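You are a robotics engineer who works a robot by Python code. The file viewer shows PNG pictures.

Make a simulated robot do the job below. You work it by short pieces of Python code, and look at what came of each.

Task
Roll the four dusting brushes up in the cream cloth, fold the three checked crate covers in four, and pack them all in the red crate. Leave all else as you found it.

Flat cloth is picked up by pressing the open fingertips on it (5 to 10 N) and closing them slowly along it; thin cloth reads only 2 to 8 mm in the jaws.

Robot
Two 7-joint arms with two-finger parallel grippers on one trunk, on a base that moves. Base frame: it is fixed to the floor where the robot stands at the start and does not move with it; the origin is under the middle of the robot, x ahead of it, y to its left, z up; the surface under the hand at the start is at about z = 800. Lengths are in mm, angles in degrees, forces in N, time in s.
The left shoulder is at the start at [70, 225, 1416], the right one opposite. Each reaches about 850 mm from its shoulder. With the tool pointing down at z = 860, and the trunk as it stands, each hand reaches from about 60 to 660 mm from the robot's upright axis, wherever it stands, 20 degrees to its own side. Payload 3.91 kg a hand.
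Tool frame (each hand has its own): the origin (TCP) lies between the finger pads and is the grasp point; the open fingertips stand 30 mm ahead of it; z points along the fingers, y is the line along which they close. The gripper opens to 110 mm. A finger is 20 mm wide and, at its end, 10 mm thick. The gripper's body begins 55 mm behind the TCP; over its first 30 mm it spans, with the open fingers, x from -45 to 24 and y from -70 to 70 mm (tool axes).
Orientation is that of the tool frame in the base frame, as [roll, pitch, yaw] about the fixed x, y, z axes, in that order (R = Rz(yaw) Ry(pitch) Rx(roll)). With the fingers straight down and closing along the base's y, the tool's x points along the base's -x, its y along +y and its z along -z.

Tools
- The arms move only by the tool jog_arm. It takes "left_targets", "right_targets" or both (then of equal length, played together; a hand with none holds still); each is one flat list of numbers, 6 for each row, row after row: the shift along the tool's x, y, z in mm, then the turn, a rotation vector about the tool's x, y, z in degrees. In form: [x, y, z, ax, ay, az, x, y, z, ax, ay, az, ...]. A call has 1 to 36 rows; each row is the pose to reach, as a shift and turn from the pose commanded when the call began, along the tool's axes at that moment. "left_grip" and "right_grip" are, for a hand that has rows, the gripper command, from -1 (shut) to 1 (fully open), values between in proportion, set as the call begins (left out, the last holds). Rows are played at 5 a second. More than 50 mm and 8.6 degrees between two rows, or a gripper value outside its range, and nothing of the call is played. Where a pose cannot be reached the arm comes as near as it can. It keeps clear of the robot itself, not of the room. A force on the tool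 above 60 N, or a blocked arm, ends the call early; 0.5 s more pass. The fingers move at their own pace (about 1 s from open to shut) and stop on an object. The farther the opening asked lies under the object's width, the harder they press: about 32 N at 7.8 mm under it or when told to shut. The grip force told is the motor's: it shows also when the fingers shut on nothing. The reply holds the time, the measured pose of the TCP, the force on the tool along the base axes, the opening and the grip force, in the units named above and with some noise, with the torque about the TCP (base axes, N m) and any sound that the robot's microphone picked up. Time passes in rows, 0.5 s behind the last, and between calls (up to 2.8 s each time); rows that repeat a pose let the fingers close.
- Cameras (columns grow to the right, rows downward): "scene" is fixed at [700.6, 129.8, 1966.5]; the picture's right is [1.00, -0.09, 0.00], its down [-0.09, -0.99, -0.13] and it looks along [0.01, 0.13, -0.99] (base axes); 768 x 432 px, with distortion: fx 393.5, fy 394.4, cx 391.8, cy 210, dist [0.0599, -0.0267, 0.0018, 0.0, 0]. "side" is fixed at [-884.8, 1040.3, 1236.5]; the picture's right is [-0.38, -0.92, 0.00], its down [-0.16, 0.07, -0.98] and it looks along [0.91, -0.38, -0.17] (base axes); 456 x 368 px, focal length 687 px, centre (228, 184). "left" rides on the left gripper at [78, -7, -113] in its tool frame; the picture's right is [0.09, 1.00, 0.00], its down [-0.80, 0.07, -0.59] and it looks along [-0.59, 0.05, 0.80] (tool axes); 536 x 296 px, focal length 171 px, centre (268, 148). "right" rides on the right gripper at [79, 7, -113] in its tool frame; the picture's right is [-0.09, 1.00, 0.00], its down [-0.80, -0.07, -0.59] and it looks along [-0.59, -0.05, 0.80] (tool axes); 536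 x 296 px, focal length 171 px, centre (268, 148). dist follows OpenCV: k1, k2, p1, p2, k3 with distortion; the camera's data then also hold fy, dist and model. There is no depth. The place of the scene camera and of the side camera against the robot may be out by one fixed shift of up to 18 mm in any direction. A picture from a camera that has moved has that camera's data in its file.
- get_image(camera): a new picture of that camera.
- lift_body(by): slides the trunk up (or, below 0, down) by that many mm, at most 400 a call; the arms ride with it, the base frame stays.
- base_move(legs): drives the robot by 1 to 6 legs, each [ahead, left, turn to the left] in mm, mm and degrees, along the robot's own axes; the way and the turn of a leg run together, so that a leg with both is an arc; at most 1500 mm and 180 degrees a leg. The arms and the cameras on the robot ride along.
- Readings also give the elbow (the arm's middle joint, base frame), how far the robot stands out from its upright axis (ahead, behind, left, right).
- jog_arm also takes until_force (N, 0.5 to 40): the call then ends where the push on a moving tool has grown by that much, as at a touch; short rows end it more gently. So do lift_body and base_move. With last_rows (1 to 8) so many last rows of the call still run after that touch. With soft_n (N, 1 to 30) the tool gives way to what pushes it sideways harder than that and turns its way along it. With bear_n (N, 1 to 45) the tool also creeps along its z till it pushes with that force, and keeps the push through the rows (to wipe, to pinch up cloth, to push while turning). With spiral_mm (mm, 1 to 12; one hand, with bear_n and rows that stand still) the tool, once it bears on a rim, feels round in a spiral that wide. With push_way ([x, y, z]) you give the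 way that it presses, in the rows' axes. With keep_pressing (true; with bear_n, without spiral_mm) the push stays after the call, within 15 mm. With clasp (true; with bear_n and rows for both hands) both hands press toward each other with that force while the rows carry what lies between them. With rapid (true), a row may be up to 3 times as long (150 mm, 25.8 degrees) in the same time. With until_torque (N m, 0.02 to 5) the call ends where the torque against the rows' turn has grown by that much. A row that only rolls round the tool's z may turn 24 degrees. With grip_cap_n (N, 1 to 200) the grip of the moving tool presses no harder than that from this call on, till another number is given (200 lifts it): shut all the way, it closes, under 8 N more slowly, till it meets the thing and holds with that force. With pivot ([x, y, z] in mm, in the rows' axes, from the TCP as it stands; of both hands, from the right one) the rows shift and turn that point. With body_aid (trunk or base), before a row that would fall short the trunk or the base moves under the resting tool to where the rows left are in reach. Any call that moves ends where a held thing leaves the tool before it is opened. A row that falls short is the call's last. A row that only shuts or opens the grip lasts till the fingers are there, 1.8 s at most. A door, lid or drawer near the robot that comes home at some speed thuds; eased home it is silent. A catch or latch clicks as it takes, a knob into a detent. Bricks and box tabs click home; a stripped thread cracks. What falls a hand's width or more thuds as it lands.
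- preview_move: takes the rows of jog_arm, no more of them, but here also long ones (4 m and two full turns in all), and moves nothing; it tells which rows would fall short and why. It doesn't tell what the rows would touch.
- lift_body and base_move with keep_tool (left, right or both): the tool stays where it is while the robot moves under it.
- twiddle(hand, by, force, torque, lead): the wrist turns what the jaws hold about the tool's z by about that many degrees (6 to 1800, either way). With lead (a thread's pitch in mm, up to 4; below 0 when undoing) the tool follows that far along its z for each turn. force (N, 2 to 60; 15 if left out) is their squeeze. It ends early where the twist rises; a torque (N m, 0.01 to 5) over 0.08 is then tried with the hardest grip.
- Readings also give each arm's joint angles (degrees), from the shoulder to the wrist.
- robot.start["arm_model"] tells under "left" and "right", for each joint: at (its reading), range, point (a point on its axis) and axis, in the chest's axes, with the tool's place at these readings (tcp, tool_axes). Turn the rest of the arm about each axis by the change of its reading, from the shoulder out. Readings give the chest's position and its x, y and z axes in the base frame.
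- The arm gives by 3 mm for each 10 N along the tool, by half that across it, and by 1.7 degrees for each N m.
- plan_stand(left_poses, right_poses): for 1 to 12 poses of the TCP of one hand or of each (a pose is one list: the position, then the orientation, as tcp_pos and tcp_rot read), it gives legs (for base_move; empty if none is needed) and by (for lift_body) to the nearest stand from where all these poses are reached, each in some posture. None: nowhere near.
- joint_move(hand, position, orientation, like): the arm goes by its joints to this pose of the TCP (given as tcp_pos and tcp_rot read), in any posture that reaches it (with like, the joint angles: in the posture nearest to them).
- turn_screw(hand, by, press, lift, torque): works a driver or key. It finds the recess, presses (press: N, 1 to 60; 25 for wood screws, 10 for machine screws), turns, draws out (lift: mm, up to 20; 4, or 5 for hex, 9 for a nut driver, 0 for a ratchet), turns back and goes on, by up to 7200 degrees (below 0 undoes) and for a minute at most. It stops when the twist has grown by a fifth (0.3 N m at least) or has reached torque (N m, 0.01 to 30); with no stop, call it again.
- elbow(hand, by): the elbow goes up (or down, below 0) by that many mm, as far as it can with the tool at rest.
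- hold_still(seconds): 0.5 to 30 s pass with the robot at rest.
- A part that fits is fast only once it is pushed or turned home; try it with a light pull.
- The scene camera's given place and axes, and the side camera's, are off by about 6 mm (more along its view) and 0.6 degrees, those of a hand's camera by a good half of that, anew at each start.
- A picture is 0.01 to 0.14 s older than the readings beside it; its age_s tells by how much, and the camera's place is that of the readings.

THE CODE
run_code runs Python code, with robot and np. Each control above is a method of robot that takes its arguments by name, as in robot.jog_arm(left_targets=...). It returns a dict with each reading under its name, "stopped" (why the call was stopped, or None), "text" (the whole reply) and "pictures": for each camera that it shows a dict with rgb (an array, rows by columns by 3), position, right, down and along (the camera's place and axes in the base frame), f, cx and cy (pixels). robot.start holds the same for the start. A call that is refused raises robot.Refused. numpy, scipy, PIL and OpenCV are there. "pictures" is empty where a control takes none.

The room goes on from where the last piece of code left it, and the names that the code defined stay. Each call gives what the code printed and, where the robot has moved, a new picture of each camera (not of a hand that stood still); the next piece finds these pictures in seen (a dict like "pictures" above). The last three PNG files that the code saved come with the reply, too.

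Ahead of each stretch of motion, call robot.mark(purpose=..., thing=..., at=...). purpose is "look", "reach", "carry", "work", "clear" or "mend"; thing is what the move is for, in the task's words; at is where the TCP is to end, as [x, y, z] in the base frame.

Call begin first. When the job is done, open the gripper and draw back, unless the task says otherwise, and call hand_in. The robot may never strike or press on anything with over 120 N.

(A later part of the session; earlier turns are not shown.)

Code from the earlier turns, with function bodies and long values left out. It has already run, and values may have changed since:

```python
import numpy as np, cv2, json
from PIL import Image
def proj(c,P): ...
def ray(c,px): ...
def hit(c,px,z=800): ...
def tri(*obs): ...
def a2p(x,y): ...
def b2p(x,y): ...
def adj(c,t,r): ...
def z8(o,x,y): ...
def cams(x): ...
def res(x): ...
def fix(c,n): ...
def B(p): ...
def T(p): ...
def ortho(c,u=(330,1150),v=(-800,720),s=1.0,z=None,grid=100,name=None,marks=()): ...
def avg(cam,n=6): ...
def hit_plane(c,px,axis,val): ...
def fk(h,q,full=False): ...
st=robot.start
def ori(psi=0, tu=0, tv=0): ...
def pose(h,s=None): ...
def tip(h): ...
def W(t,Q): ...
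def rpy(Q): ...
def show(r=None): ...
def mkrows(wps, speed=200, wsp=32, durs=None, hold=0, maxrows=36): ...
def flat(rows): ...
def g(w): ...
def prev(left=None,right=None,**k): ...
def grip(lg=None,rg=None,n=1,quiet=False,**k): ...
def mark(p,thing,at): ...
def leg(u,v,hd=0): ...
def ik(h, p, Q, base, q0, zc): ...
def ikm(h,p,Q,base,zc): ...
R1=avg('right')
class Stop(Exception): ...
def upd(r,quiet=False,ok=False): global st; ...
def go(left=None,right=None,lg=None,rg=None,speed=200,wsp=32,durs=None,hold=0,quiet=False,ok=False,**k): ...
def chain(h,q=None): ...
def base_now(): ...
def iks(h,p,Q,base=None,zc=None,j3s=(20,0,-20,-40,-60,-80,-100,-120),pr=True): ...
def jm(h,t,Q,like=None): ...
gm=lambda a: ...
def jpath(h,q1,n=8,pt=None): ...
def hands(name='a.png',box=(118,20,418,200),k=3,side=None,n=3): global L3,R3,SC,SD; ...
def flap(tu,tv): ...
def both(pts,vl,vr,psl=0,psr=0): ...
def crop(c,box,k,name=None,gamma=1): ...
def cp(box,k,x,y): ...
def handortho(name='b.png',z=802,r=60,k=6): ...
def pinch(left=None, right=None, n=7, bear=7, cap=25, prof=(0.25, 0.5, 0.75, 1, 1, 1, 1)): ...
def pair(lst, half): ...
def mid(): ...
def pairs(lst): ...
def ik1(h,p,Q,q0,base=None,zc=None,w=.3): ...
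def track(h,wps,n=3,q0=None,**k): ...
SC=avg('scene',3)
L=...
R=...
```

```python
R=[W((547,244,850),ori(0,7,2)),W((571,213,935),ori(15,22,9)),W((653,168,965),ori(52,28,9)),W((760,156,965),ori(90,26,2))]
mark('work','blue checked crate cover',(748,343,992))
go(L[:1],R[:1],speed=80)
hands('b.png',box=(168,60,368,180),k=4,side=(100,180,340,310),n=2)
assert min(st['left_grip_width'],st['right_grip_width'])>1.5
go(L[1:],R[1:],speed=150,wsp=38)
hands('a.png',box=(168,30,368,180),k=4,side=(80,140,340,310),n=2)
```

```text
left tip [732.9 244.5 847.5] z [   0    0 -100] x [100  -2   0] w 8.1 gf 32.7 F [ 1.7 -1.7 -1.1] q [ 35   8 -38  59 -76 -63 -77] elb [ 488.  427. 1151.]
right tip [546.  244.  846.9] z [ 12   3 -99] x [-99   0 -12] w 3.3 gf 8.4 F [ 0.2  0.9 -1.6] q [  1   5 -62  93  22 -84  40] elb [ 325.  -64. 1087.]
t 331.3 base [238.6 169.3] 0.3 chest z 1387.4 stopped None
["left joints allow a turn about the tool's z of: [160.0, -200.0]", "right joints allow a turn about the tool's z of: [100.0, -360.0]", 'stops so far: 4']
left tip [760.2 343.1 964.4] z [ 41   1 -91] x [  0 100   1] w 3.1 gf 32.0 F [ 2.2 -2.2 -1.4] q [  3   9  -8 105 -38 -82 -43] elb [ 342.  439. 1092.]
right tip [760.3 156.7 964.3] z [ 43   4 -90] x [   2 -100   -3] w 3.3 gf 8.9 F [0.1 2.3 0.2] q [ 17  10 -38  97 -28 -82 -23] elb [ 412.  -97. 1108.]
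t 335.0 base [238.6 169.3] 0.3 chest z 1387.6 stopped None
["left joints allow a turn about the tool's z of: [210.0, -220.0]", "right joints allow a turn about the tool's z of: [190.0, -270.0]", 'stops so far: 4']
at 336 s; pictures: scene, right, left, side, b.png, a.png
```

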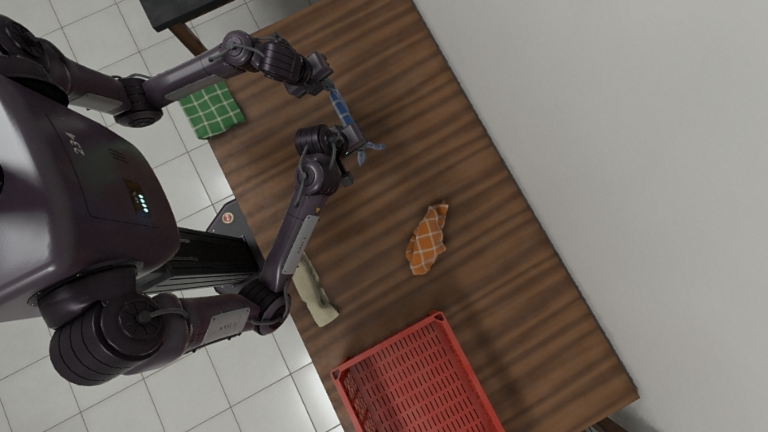

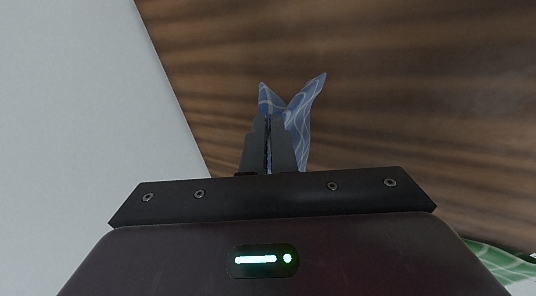

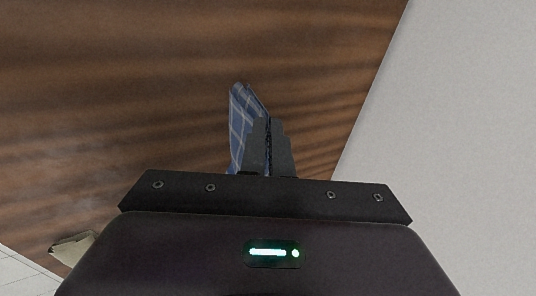

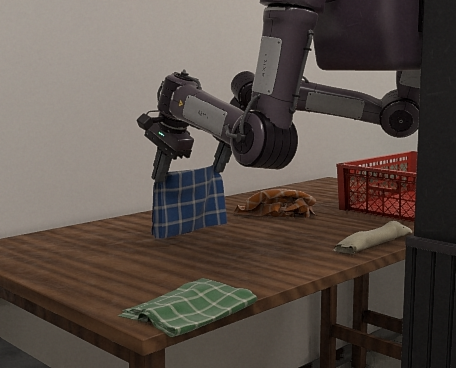

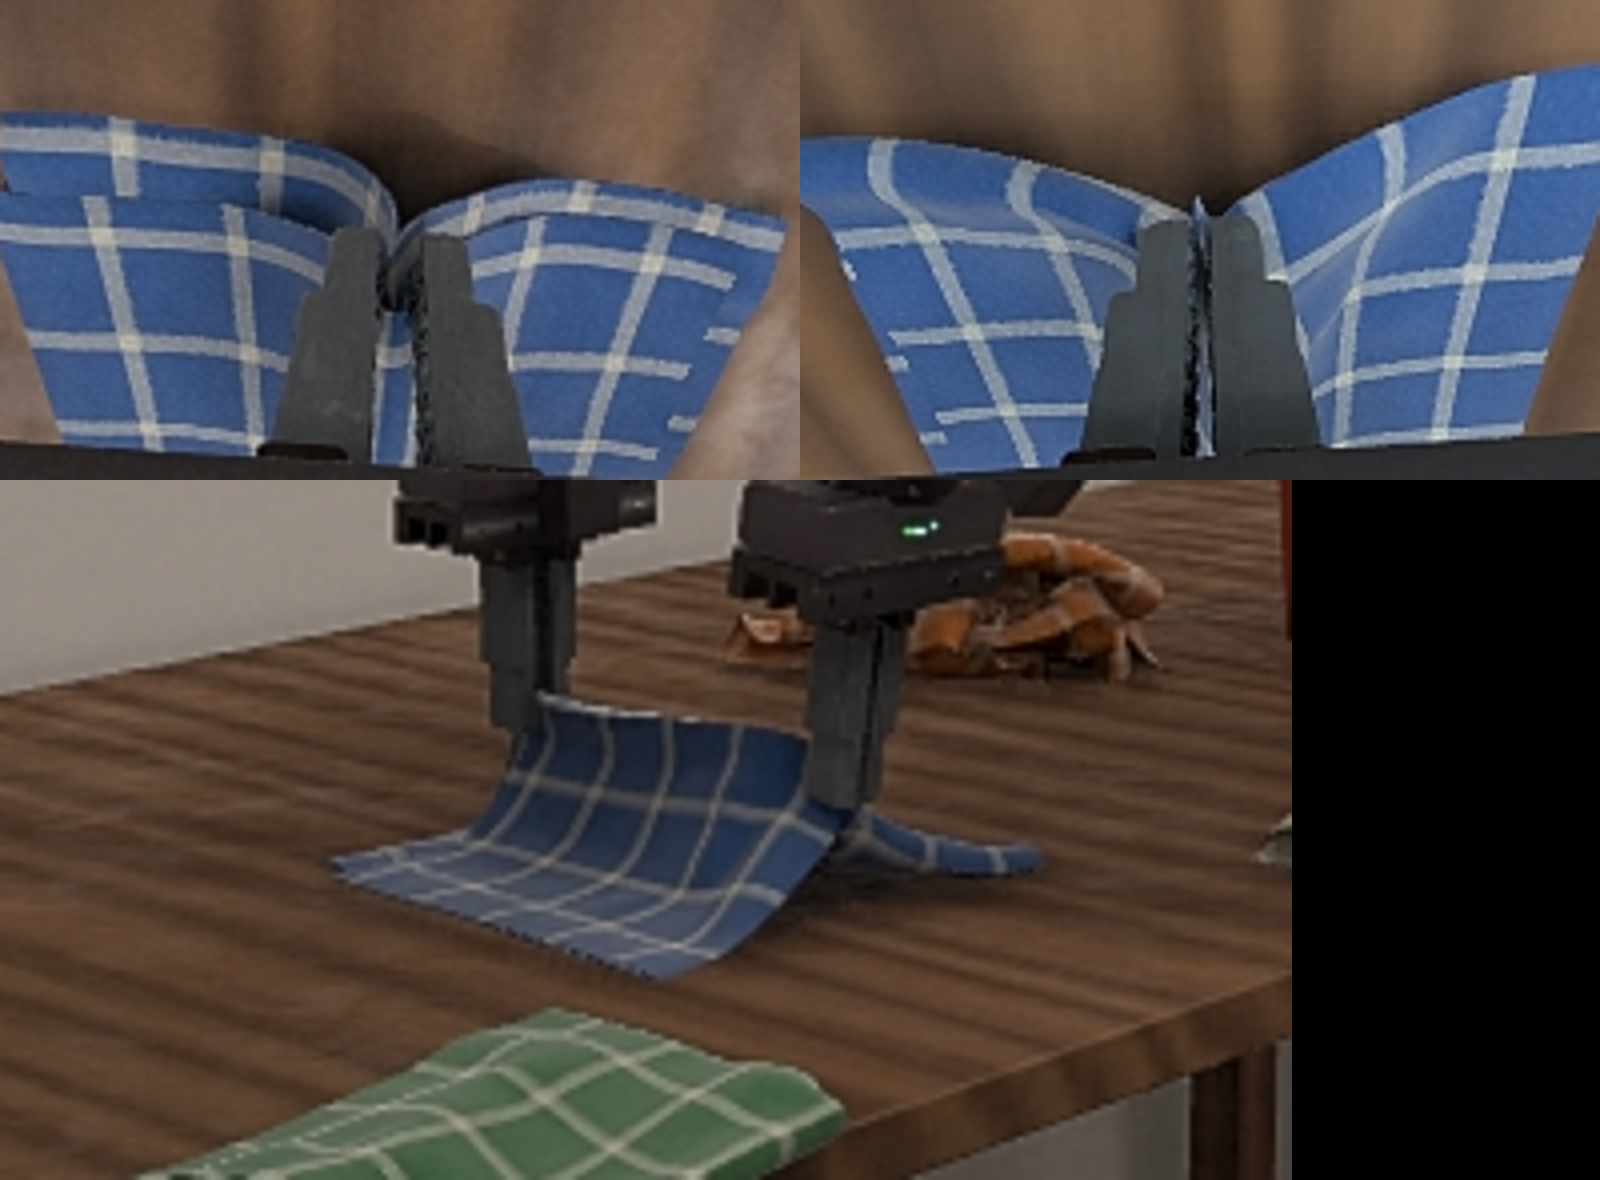

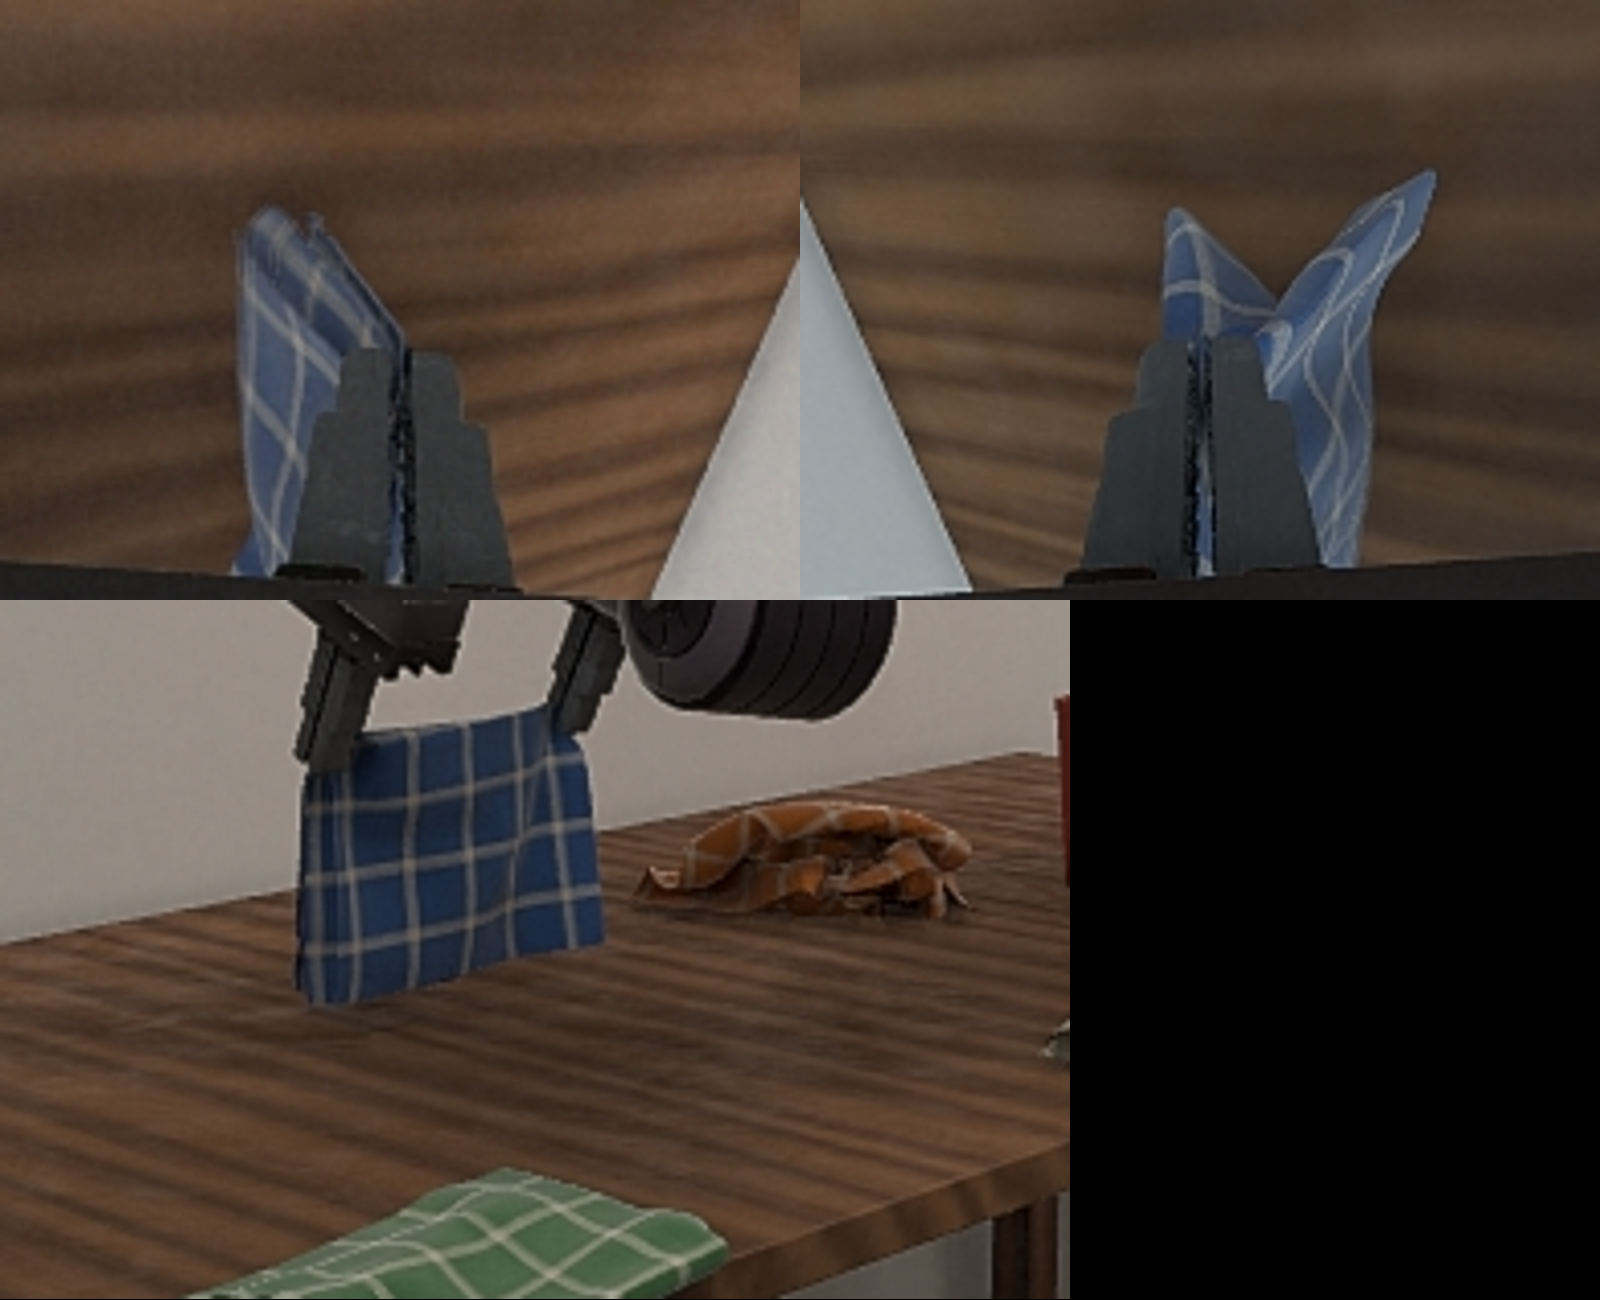

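```python
mark('carry','blue checked crate cover',(535,358,992))
upd(robot.base_move(legs=[leg(25,190,0)]),quiet=True)
c,a,h=mid();print(c,a,h)
vc=c[1]
Lw,Rw=pair([(508,vc,932,90,28),(432,vc,868,90,37),(365,vc,817,90,46)],h)
track('left',Lw,1);track('right',Rw,1)
mark('carry','blue checked crate cover',(343,vc+h,838))
go(Lw,Rw,speed=130)
hands('a.png',box=(168,30,368,180),k=4,side=(120,190,380,340),n=3)
ortho(SC,(300,560),(110,430),3.5,z=812,grid=20,name='b.png',marks=[tip('left'),tip('right')])
```

```text
[550.1 267.2 964.4] 90.05907401453 93.15131458466992
l [ -5  22 -18 110 -25 -70 -39] 0.0 [  89.  521. 1108.]
l [-17  35 -38 112  20 -49 -57] 0.0 [  33.  576. 1144.]
l [-26  34 -46 103  38 -25 -63] 0.0 [  -7.  567. 1151.]
r [ 19  19 -52 100 -20 -79 -16] 0.0 [ 202. -120. 1118.]
r [  38   28 -100  101   13  -73   -3] 0.0 [ 263. -160. 1169.]
r [  46   12 -137   90   48  -79    0] 0.0 [ 300.  -85. 1171.]
left tip [364.4 360.5 817.2] z [ 72   0 -69] x [  0 100   0] w 3.1 gf 32.6 F [ 4.1 -2.1  1. ] q [-12  42 -66 102  48 -31 -54] elb [  53.  599. 1156.]
right tip [365.8 174.2 816.8] z [ 72   0 -69] x [   0 -100   -1] w 3.3 gf 8.2 F [2.1 2.2 0.5] q [  50   11 -140   92   36  -80   14] elb [ 316.  -79. 1185.]
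t 340.6 base [ 25.2 188.3] 0.4 chest z 1388.1 stopped None
["left joints allow a turn about the tool's z of: [160.0, -270.0]", "right joints allow a turn about the tool's z of: [260.0, -300.0]", 'stops so far: 4']
at 341 s; pictures: scene, right, left, side, a.png, b.png
```

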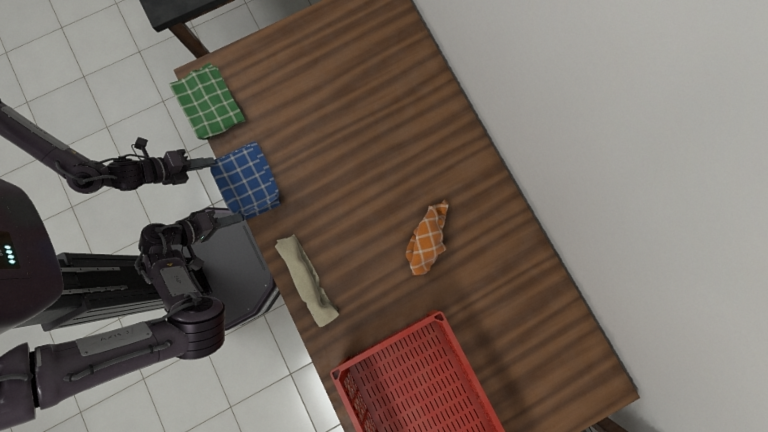

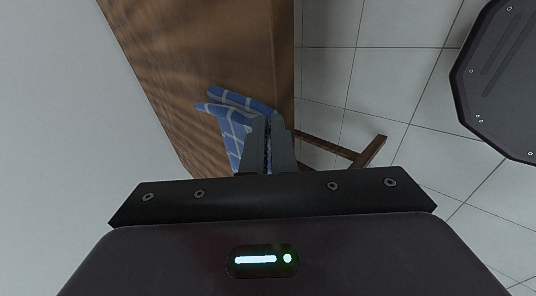

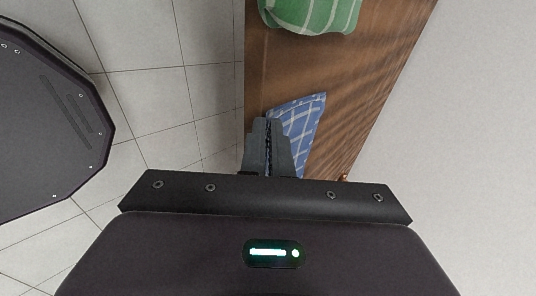

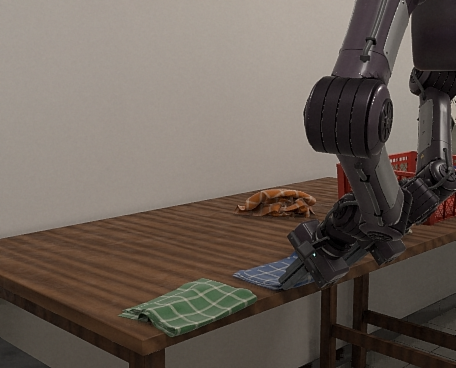

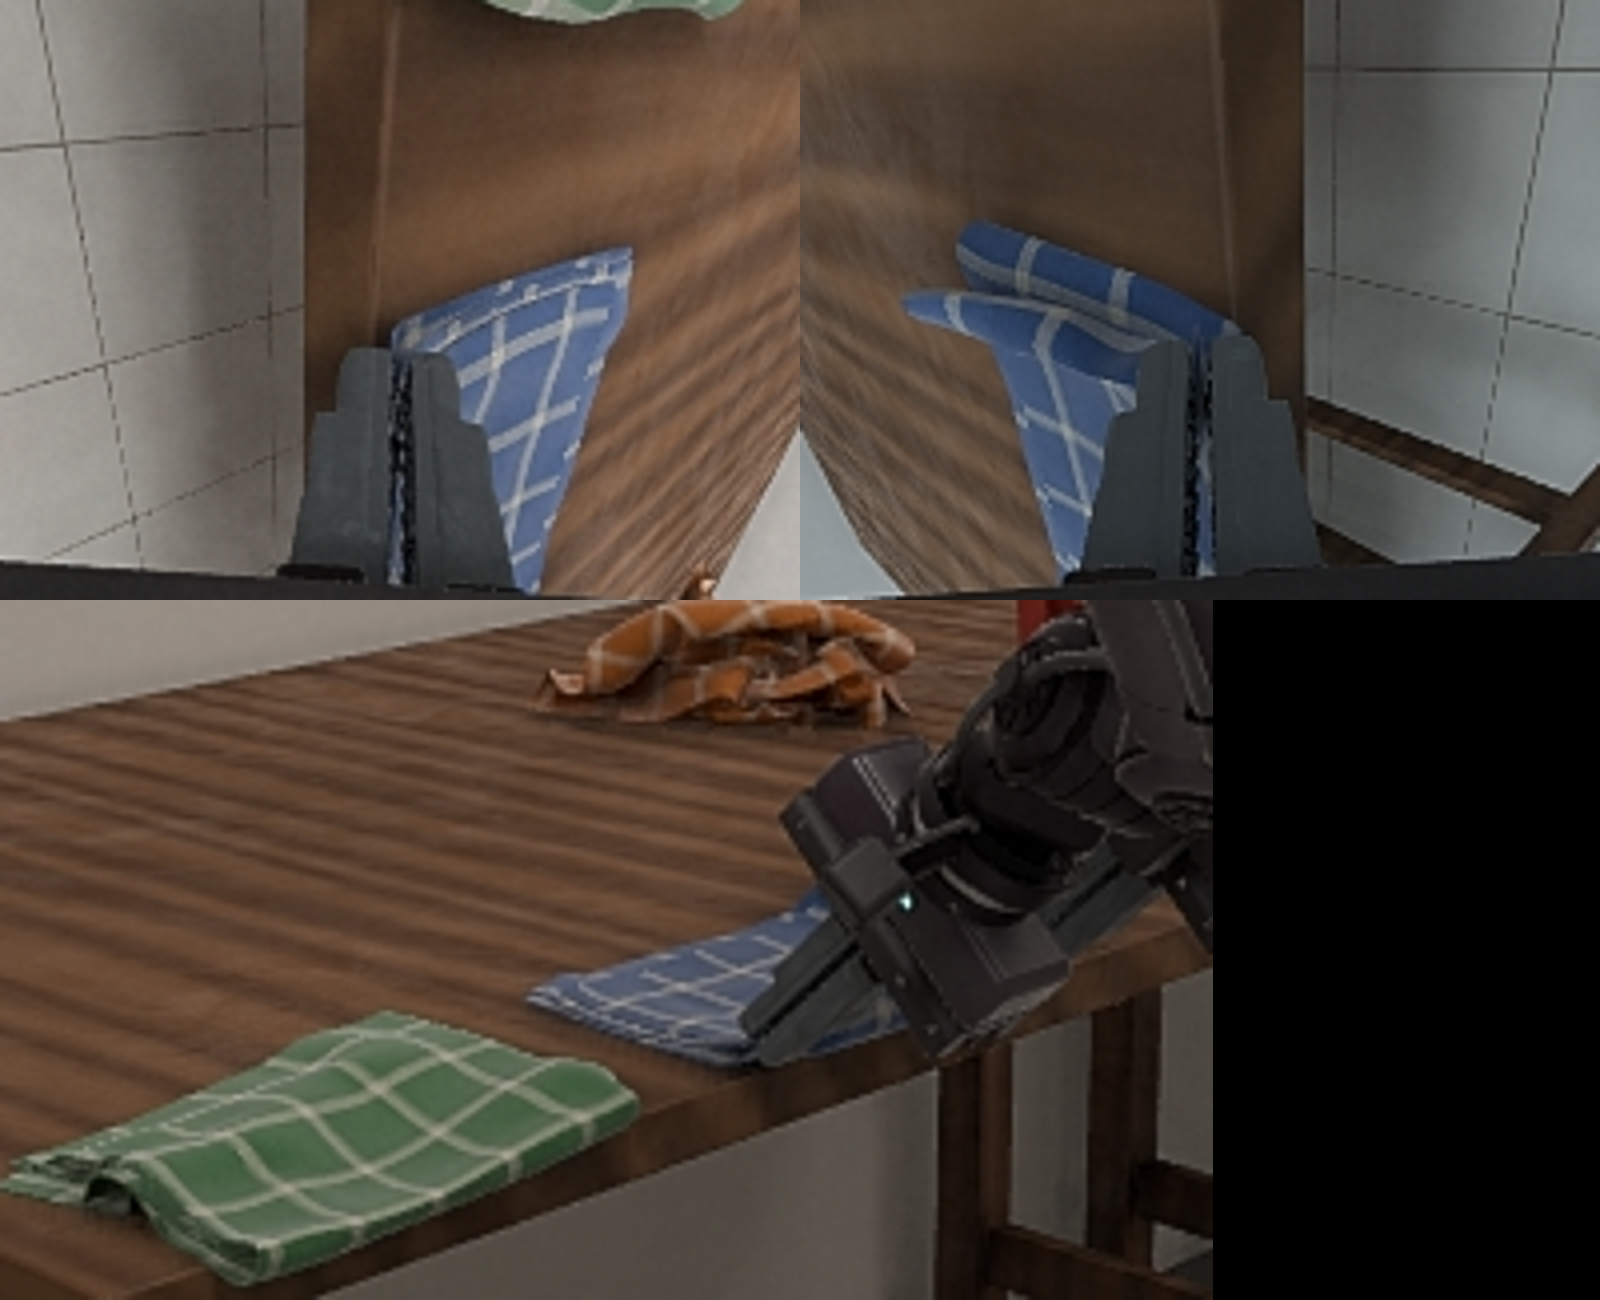

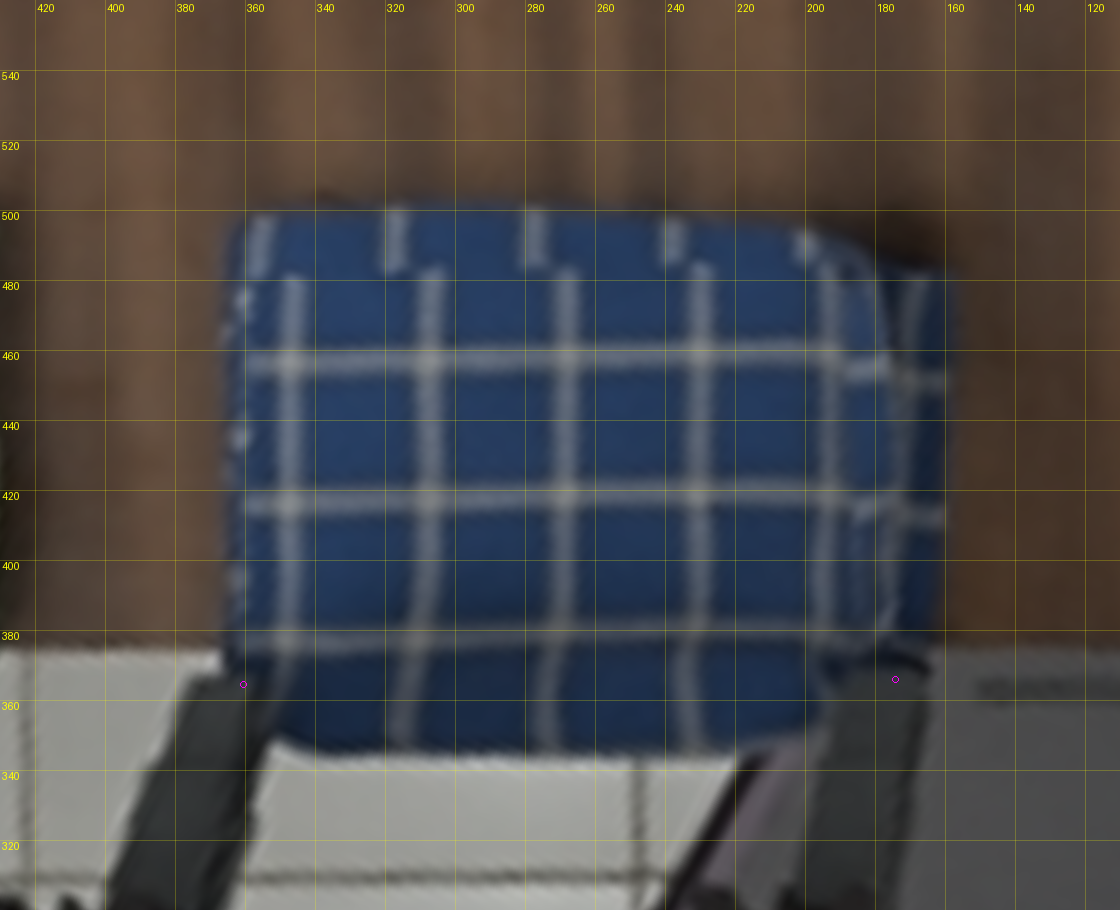

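```python
mark('clear','blue checked crate cover',(305,vc+h,915))
Lw,Rw=pair([(363,vc,818,90,46),(326,vc,840,90,42),(320,vc,892,90,24)],h)
go(Lw,Rw,lg=32,rg=32,durs=[.55,.45,.7])
hands('a.png',box=(168,30,368,180),k=4,side=(100,170,380,340),n=4)
SD=avg('side',16);SC=avg('scene',12)
I=Image.new('RGB',(1800,1000))
I.paste(crop(SD,(228,178,328,228),10,gamma=.6),(0,0));I.paste(crop(SC,(392,190,462,285),10,gamma=.7),(1020,0));I.save('b.png')
```

```text
left tip [321.6 361.5 891.6] z [ 41   0 -91] x [  0 100   0] w 31.9 gf 0.0 F [ 2.4 -1.8 -0.8] q [-19  54 -48 128  15 -62 -37] elb [  46.  648. 1207.]
right tip [319.6 174.7 892.2] z [ 40  -1 -91] x [   0 -100    1] w 32.1 gf 0.0 F [-0.3  0.9 -0.4] q [ 24  32 -94 116  18 -84 -15] elb [ 207. -178. 1146.]
t 343.2 base [ 25.3 188.4] 0.4 chest z 1388.1 stopped None
["left joints allow a turn about the tool's z of: [240.0, -170.0]", "right joints allow a turn about the tool's z of: [250.0, -250.0]", 'stops so far: 4']
at 343 s; pictures: scene, right, left, side, a.png, b.png
```

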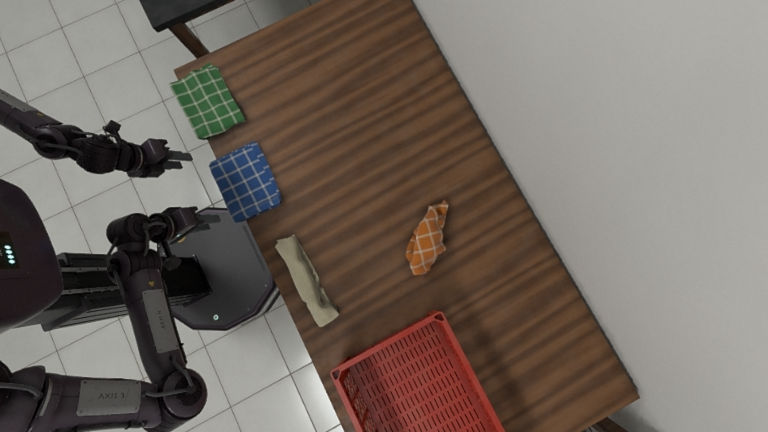

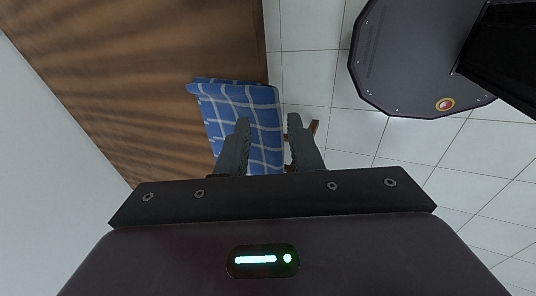

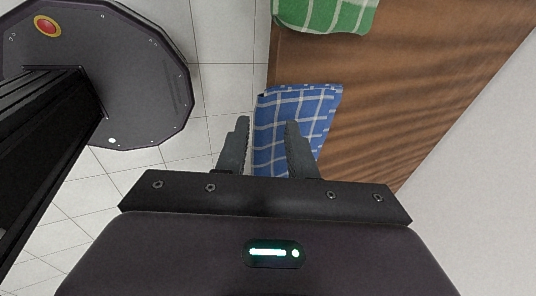

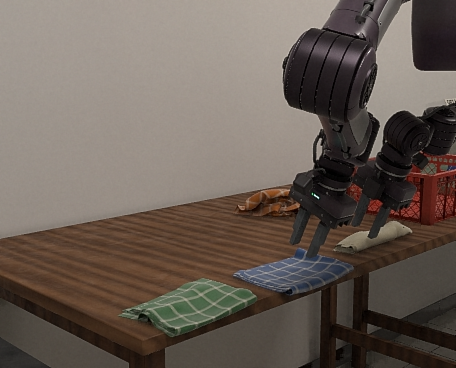

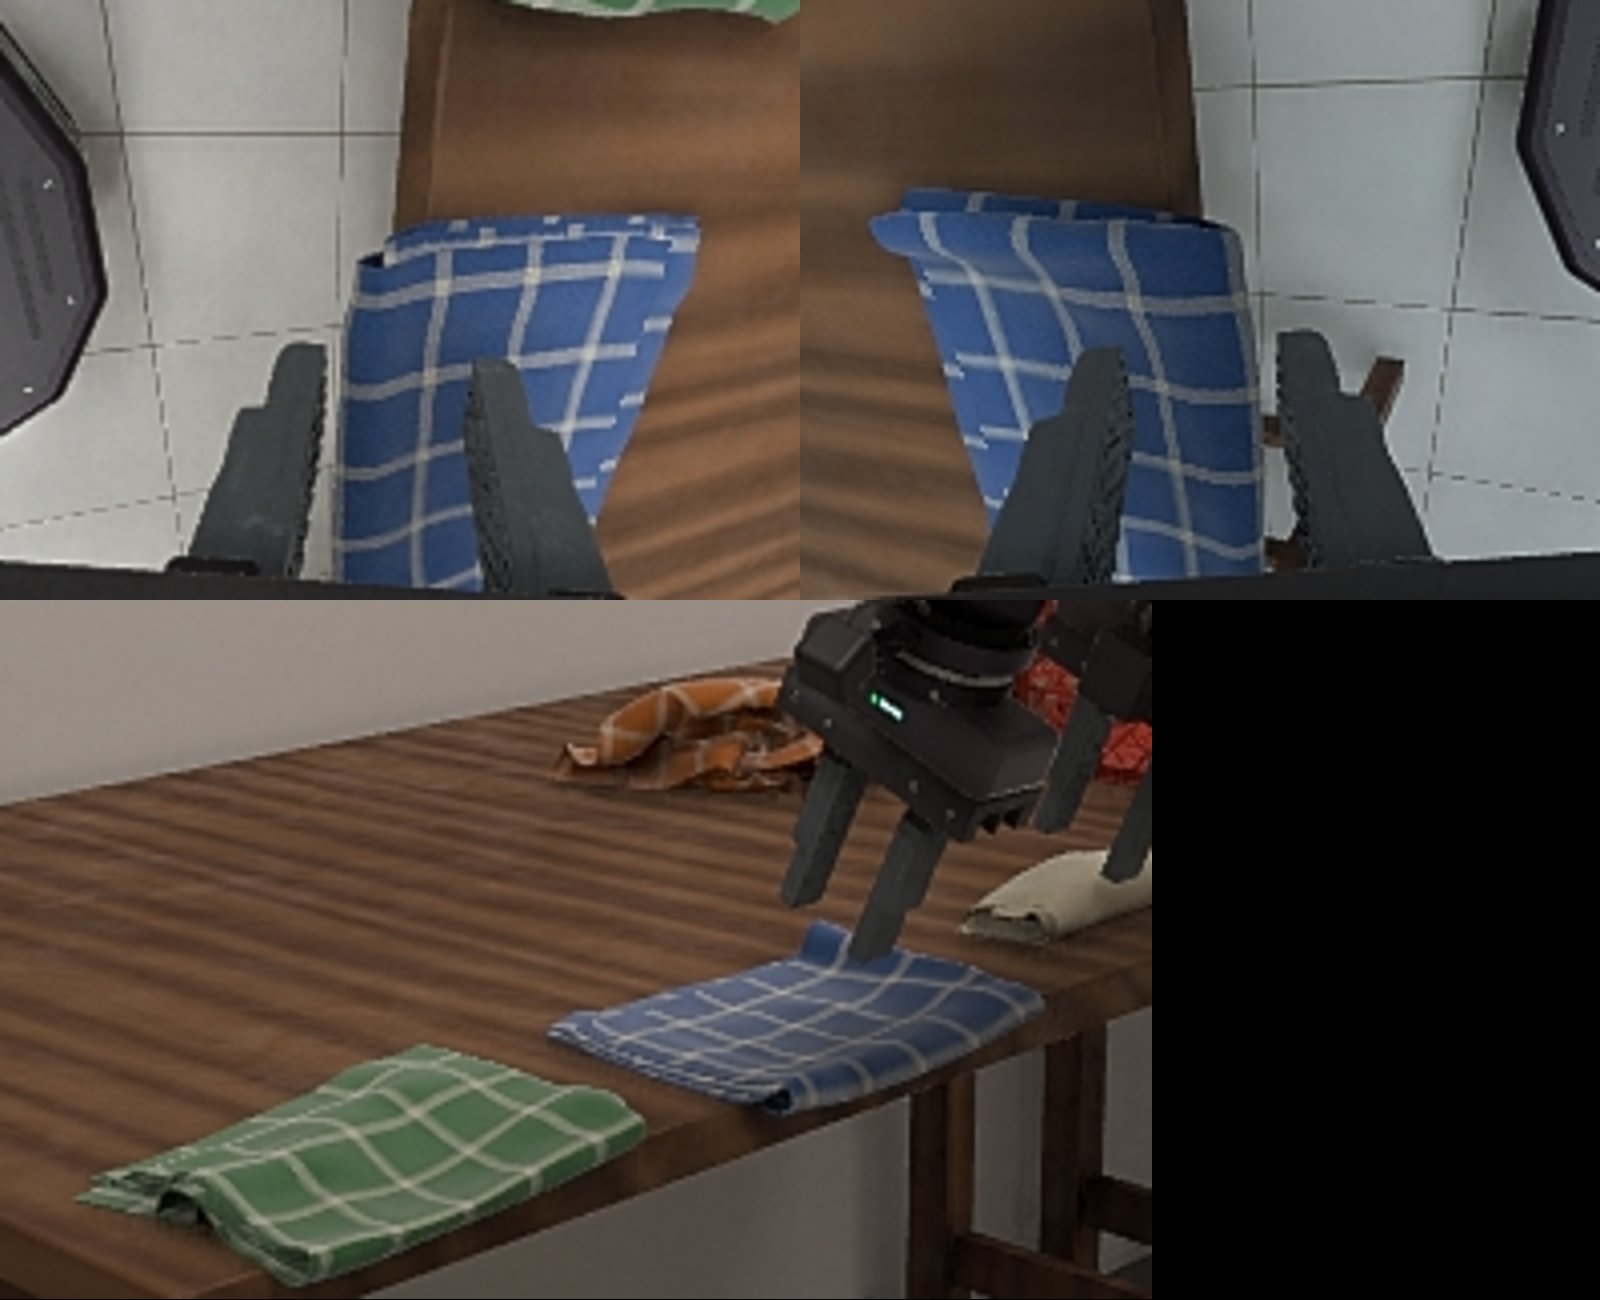

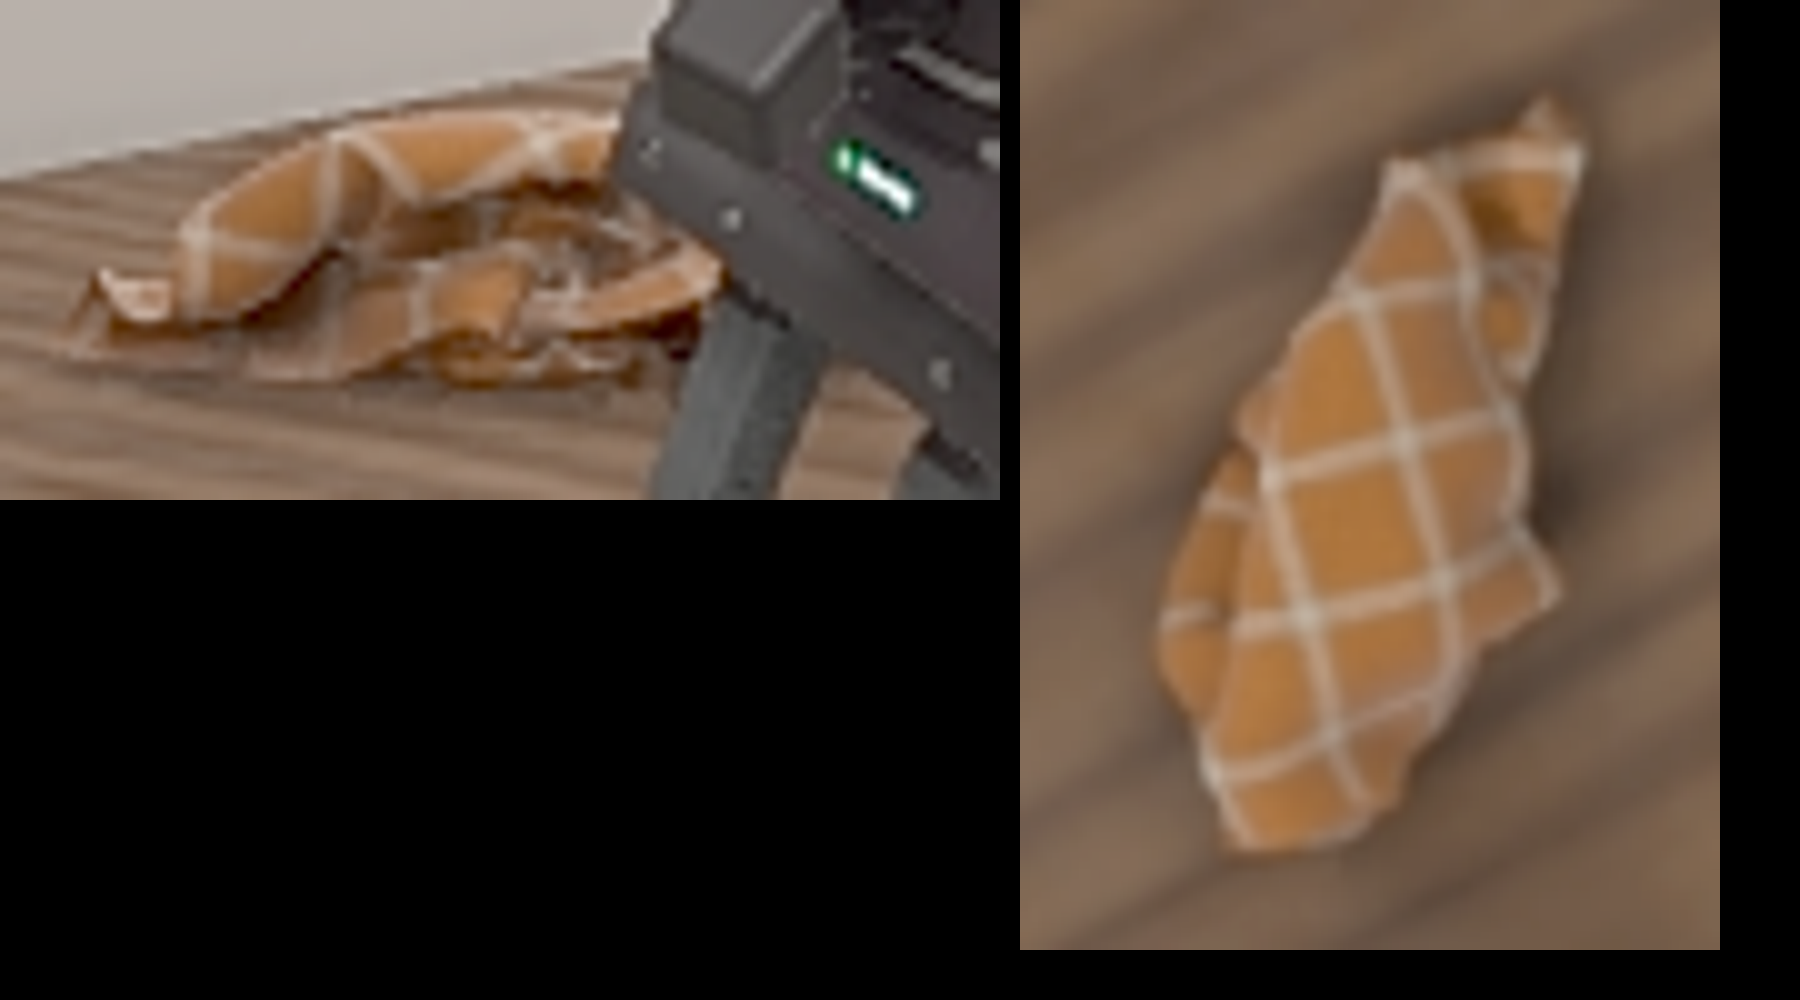

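```python
mark('reach','orange checked crate cover',(610,93,920))
upd(robot.base_move(legs=[leg(325,-80,0)]),quiet=True)
L=[W((780,60,895),ori(-100,20,0)),W((895,-15,885),ori(-115,14,0))]
R=[W((680,-140,905),ori(50,20,0)),W((735,-165,905),ori(25,12,0))]
track('left',L,1);track('right',R,1)
mark('reach','orange checked crate cover',(888,-15,914))
go(L,R,lg=46,rg=46,wsp=40)
hands('a.png',box=(118,20,418,200),k=3,side=(200,160,340,240),n=10)
```

```text
l [ -6  15 -19 106 -18 -75 -58] 0.0 [ 381.  212. 1097.]
l [ 22   2 -24  71 -23 -77 -69] 0.0 [ 522.  141. 1117.]
r [  0  27 -57 115  25 -81 -14] 0.0 [ 399. -429. 1111.]
r [ -3  10 -37 106  27 -88 -15] 0.0 [ 390. -351. 1090.]
left tip [894.2 -15.2 885.2] z [ 24   0 -97] x [41 91 10] w 46.0 gf 0.0 F [ 1.2 -1.1  0.4] q [ 25   5 -26  70 -38 -75 -53] elb [ 537.  155. 1124.]
right tip [ 734.8 -165.   904.9] z [ 21   0 -98] x [-89 -42 -19] w 46.2 gf 0.0 F [-0.8  0.7  0.4] q [ -3  11 -37 107  26 -88 -13] elb [ 388. -356. 1091.]
t 348.9 base [321.5 -83.2] -0.5 chest z 1388.1 stopped None
["left joints allow a turn about the tool's z of: [220.0, -130.0]", "right joints allow a turn about the tool's z of: [230.0, -250.0]", 'stops so far: 4']
at 349 s; pictures: scene, right, left, side, a.png
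```

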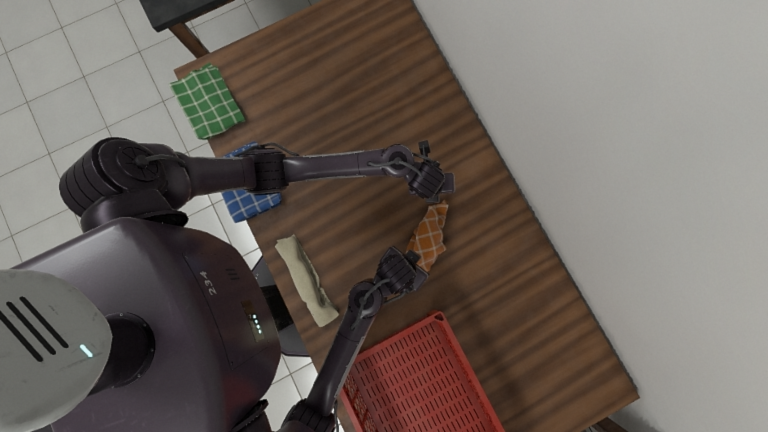

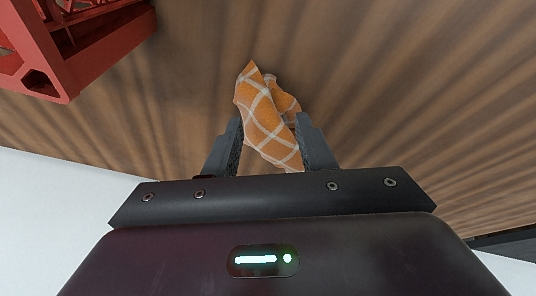

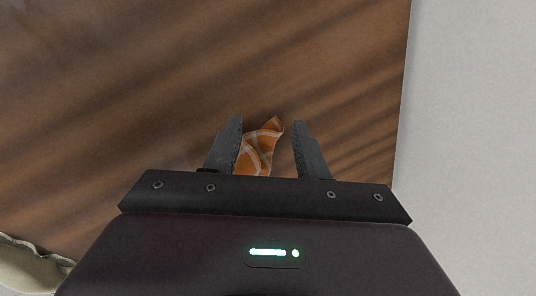

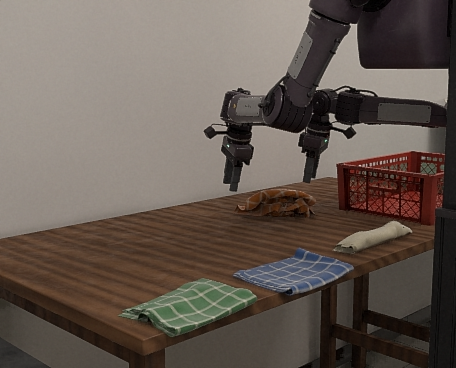

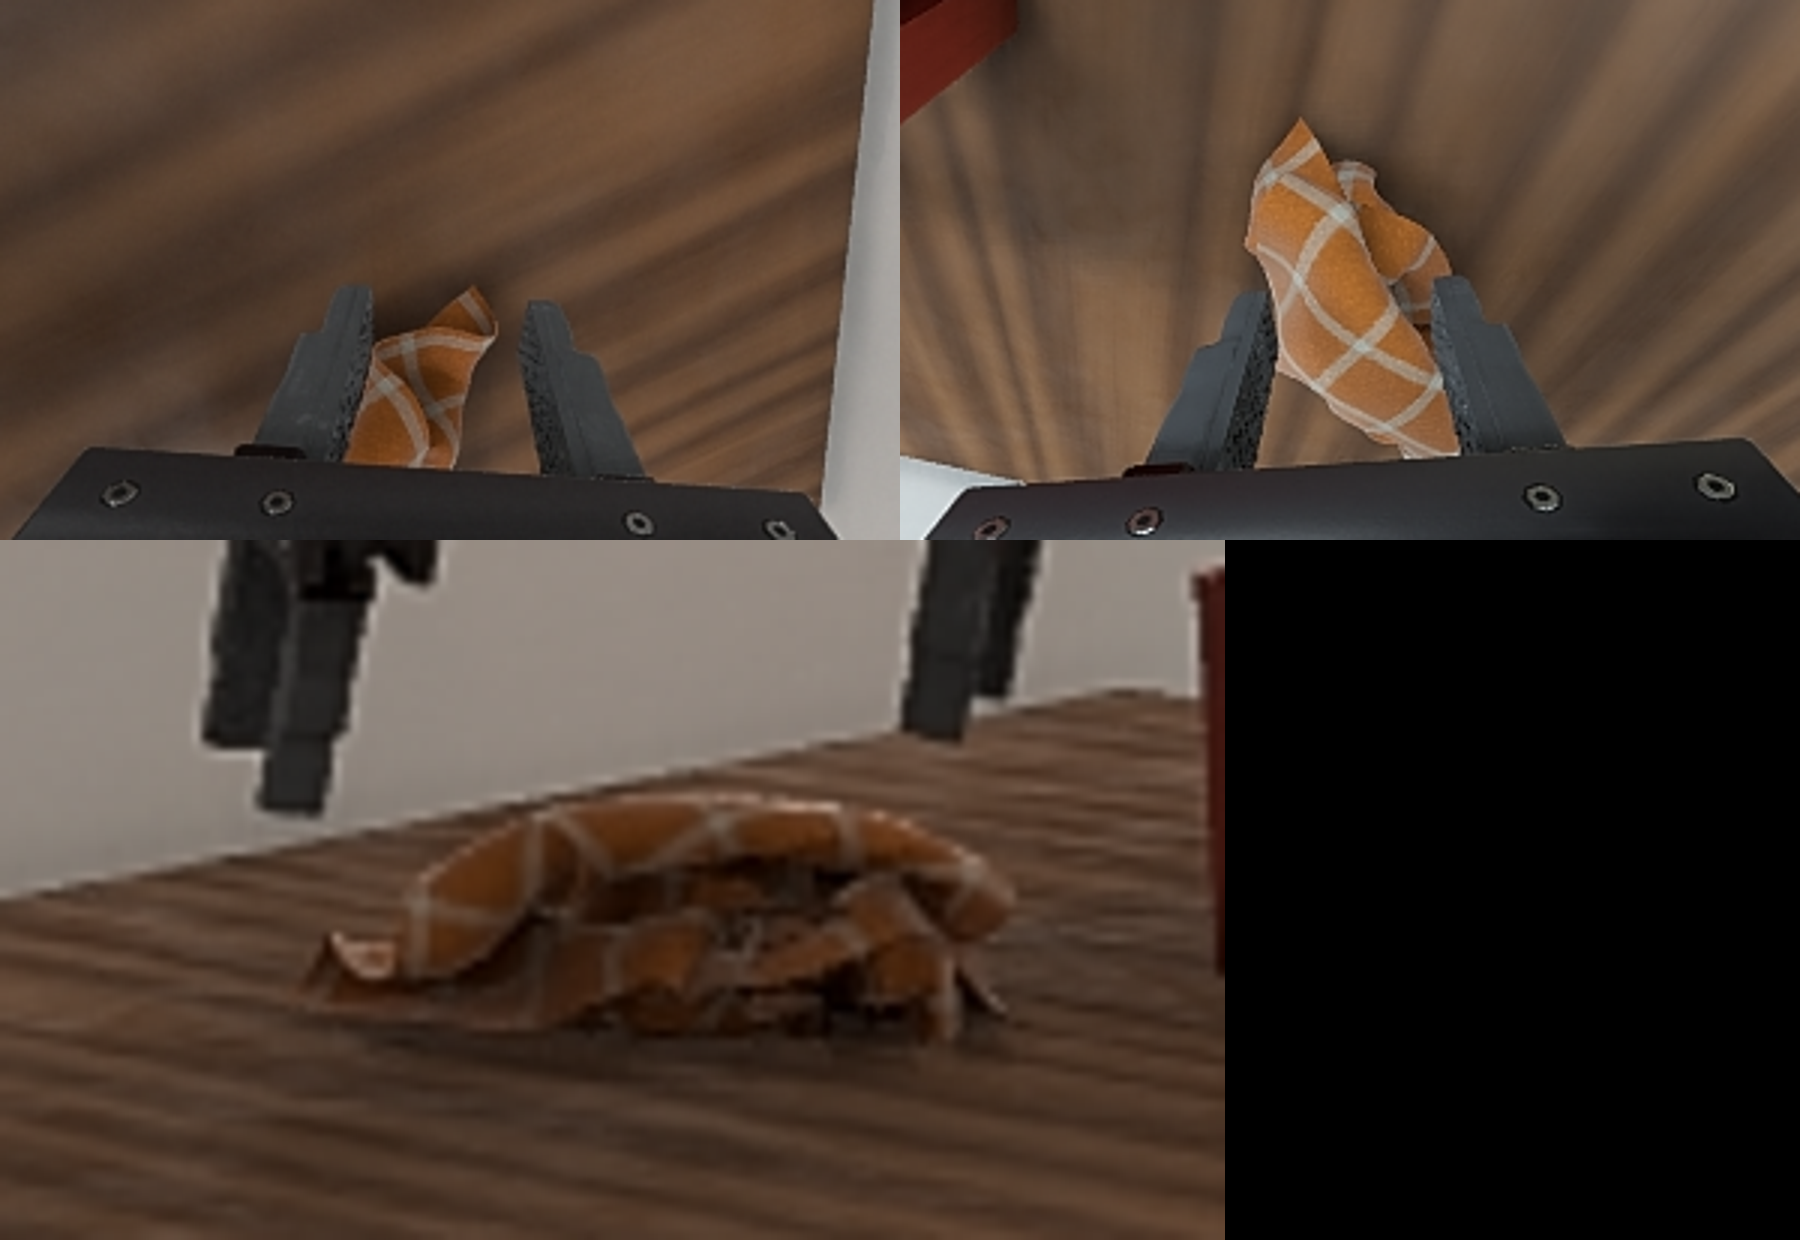

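```python
R3=avg('right',16);L3=avg('left',16)
I=Image.new('RGB',(1800,1100))
I.paste(crop(L3,(230,105,300,180),12,gamma=.6),(0,0));I.paste(crop(R3,(222,50,312,178),8.5,gamma=.75),(900,0));I.save('a.png')
def look(c,P):
    return proj(c,B(np.array(P,float))[None])[0][0]
crop(R1,(0,0,536,296),3,'b.png',gamma=.8)
print(T(R1['position']))
p,e=tri((R3,(251.7,59.3)),(SD,(315.5,214.3)));print('near tip',T(p),e)
p,e=tri((L3,(276,115)),(SD,(232.5,212.3)));print('far tip low',T(p),e)
p,e=tri((L3,(283.5,131)),(SD,(237.7,205)));print('far tip high',T(p),e)
```

```text
[ 746.3   -8.  1166.4]
near tip [ 728.1 -196.7  803.2] [2.9, 2.9]
far tip low [913.8 -48.8 803.3] [1.7, 1.7]
far tip high [913.5 -68.6 821.2] [2.3, 2.3]
at 349 s; pictures: a.png, b.png
```

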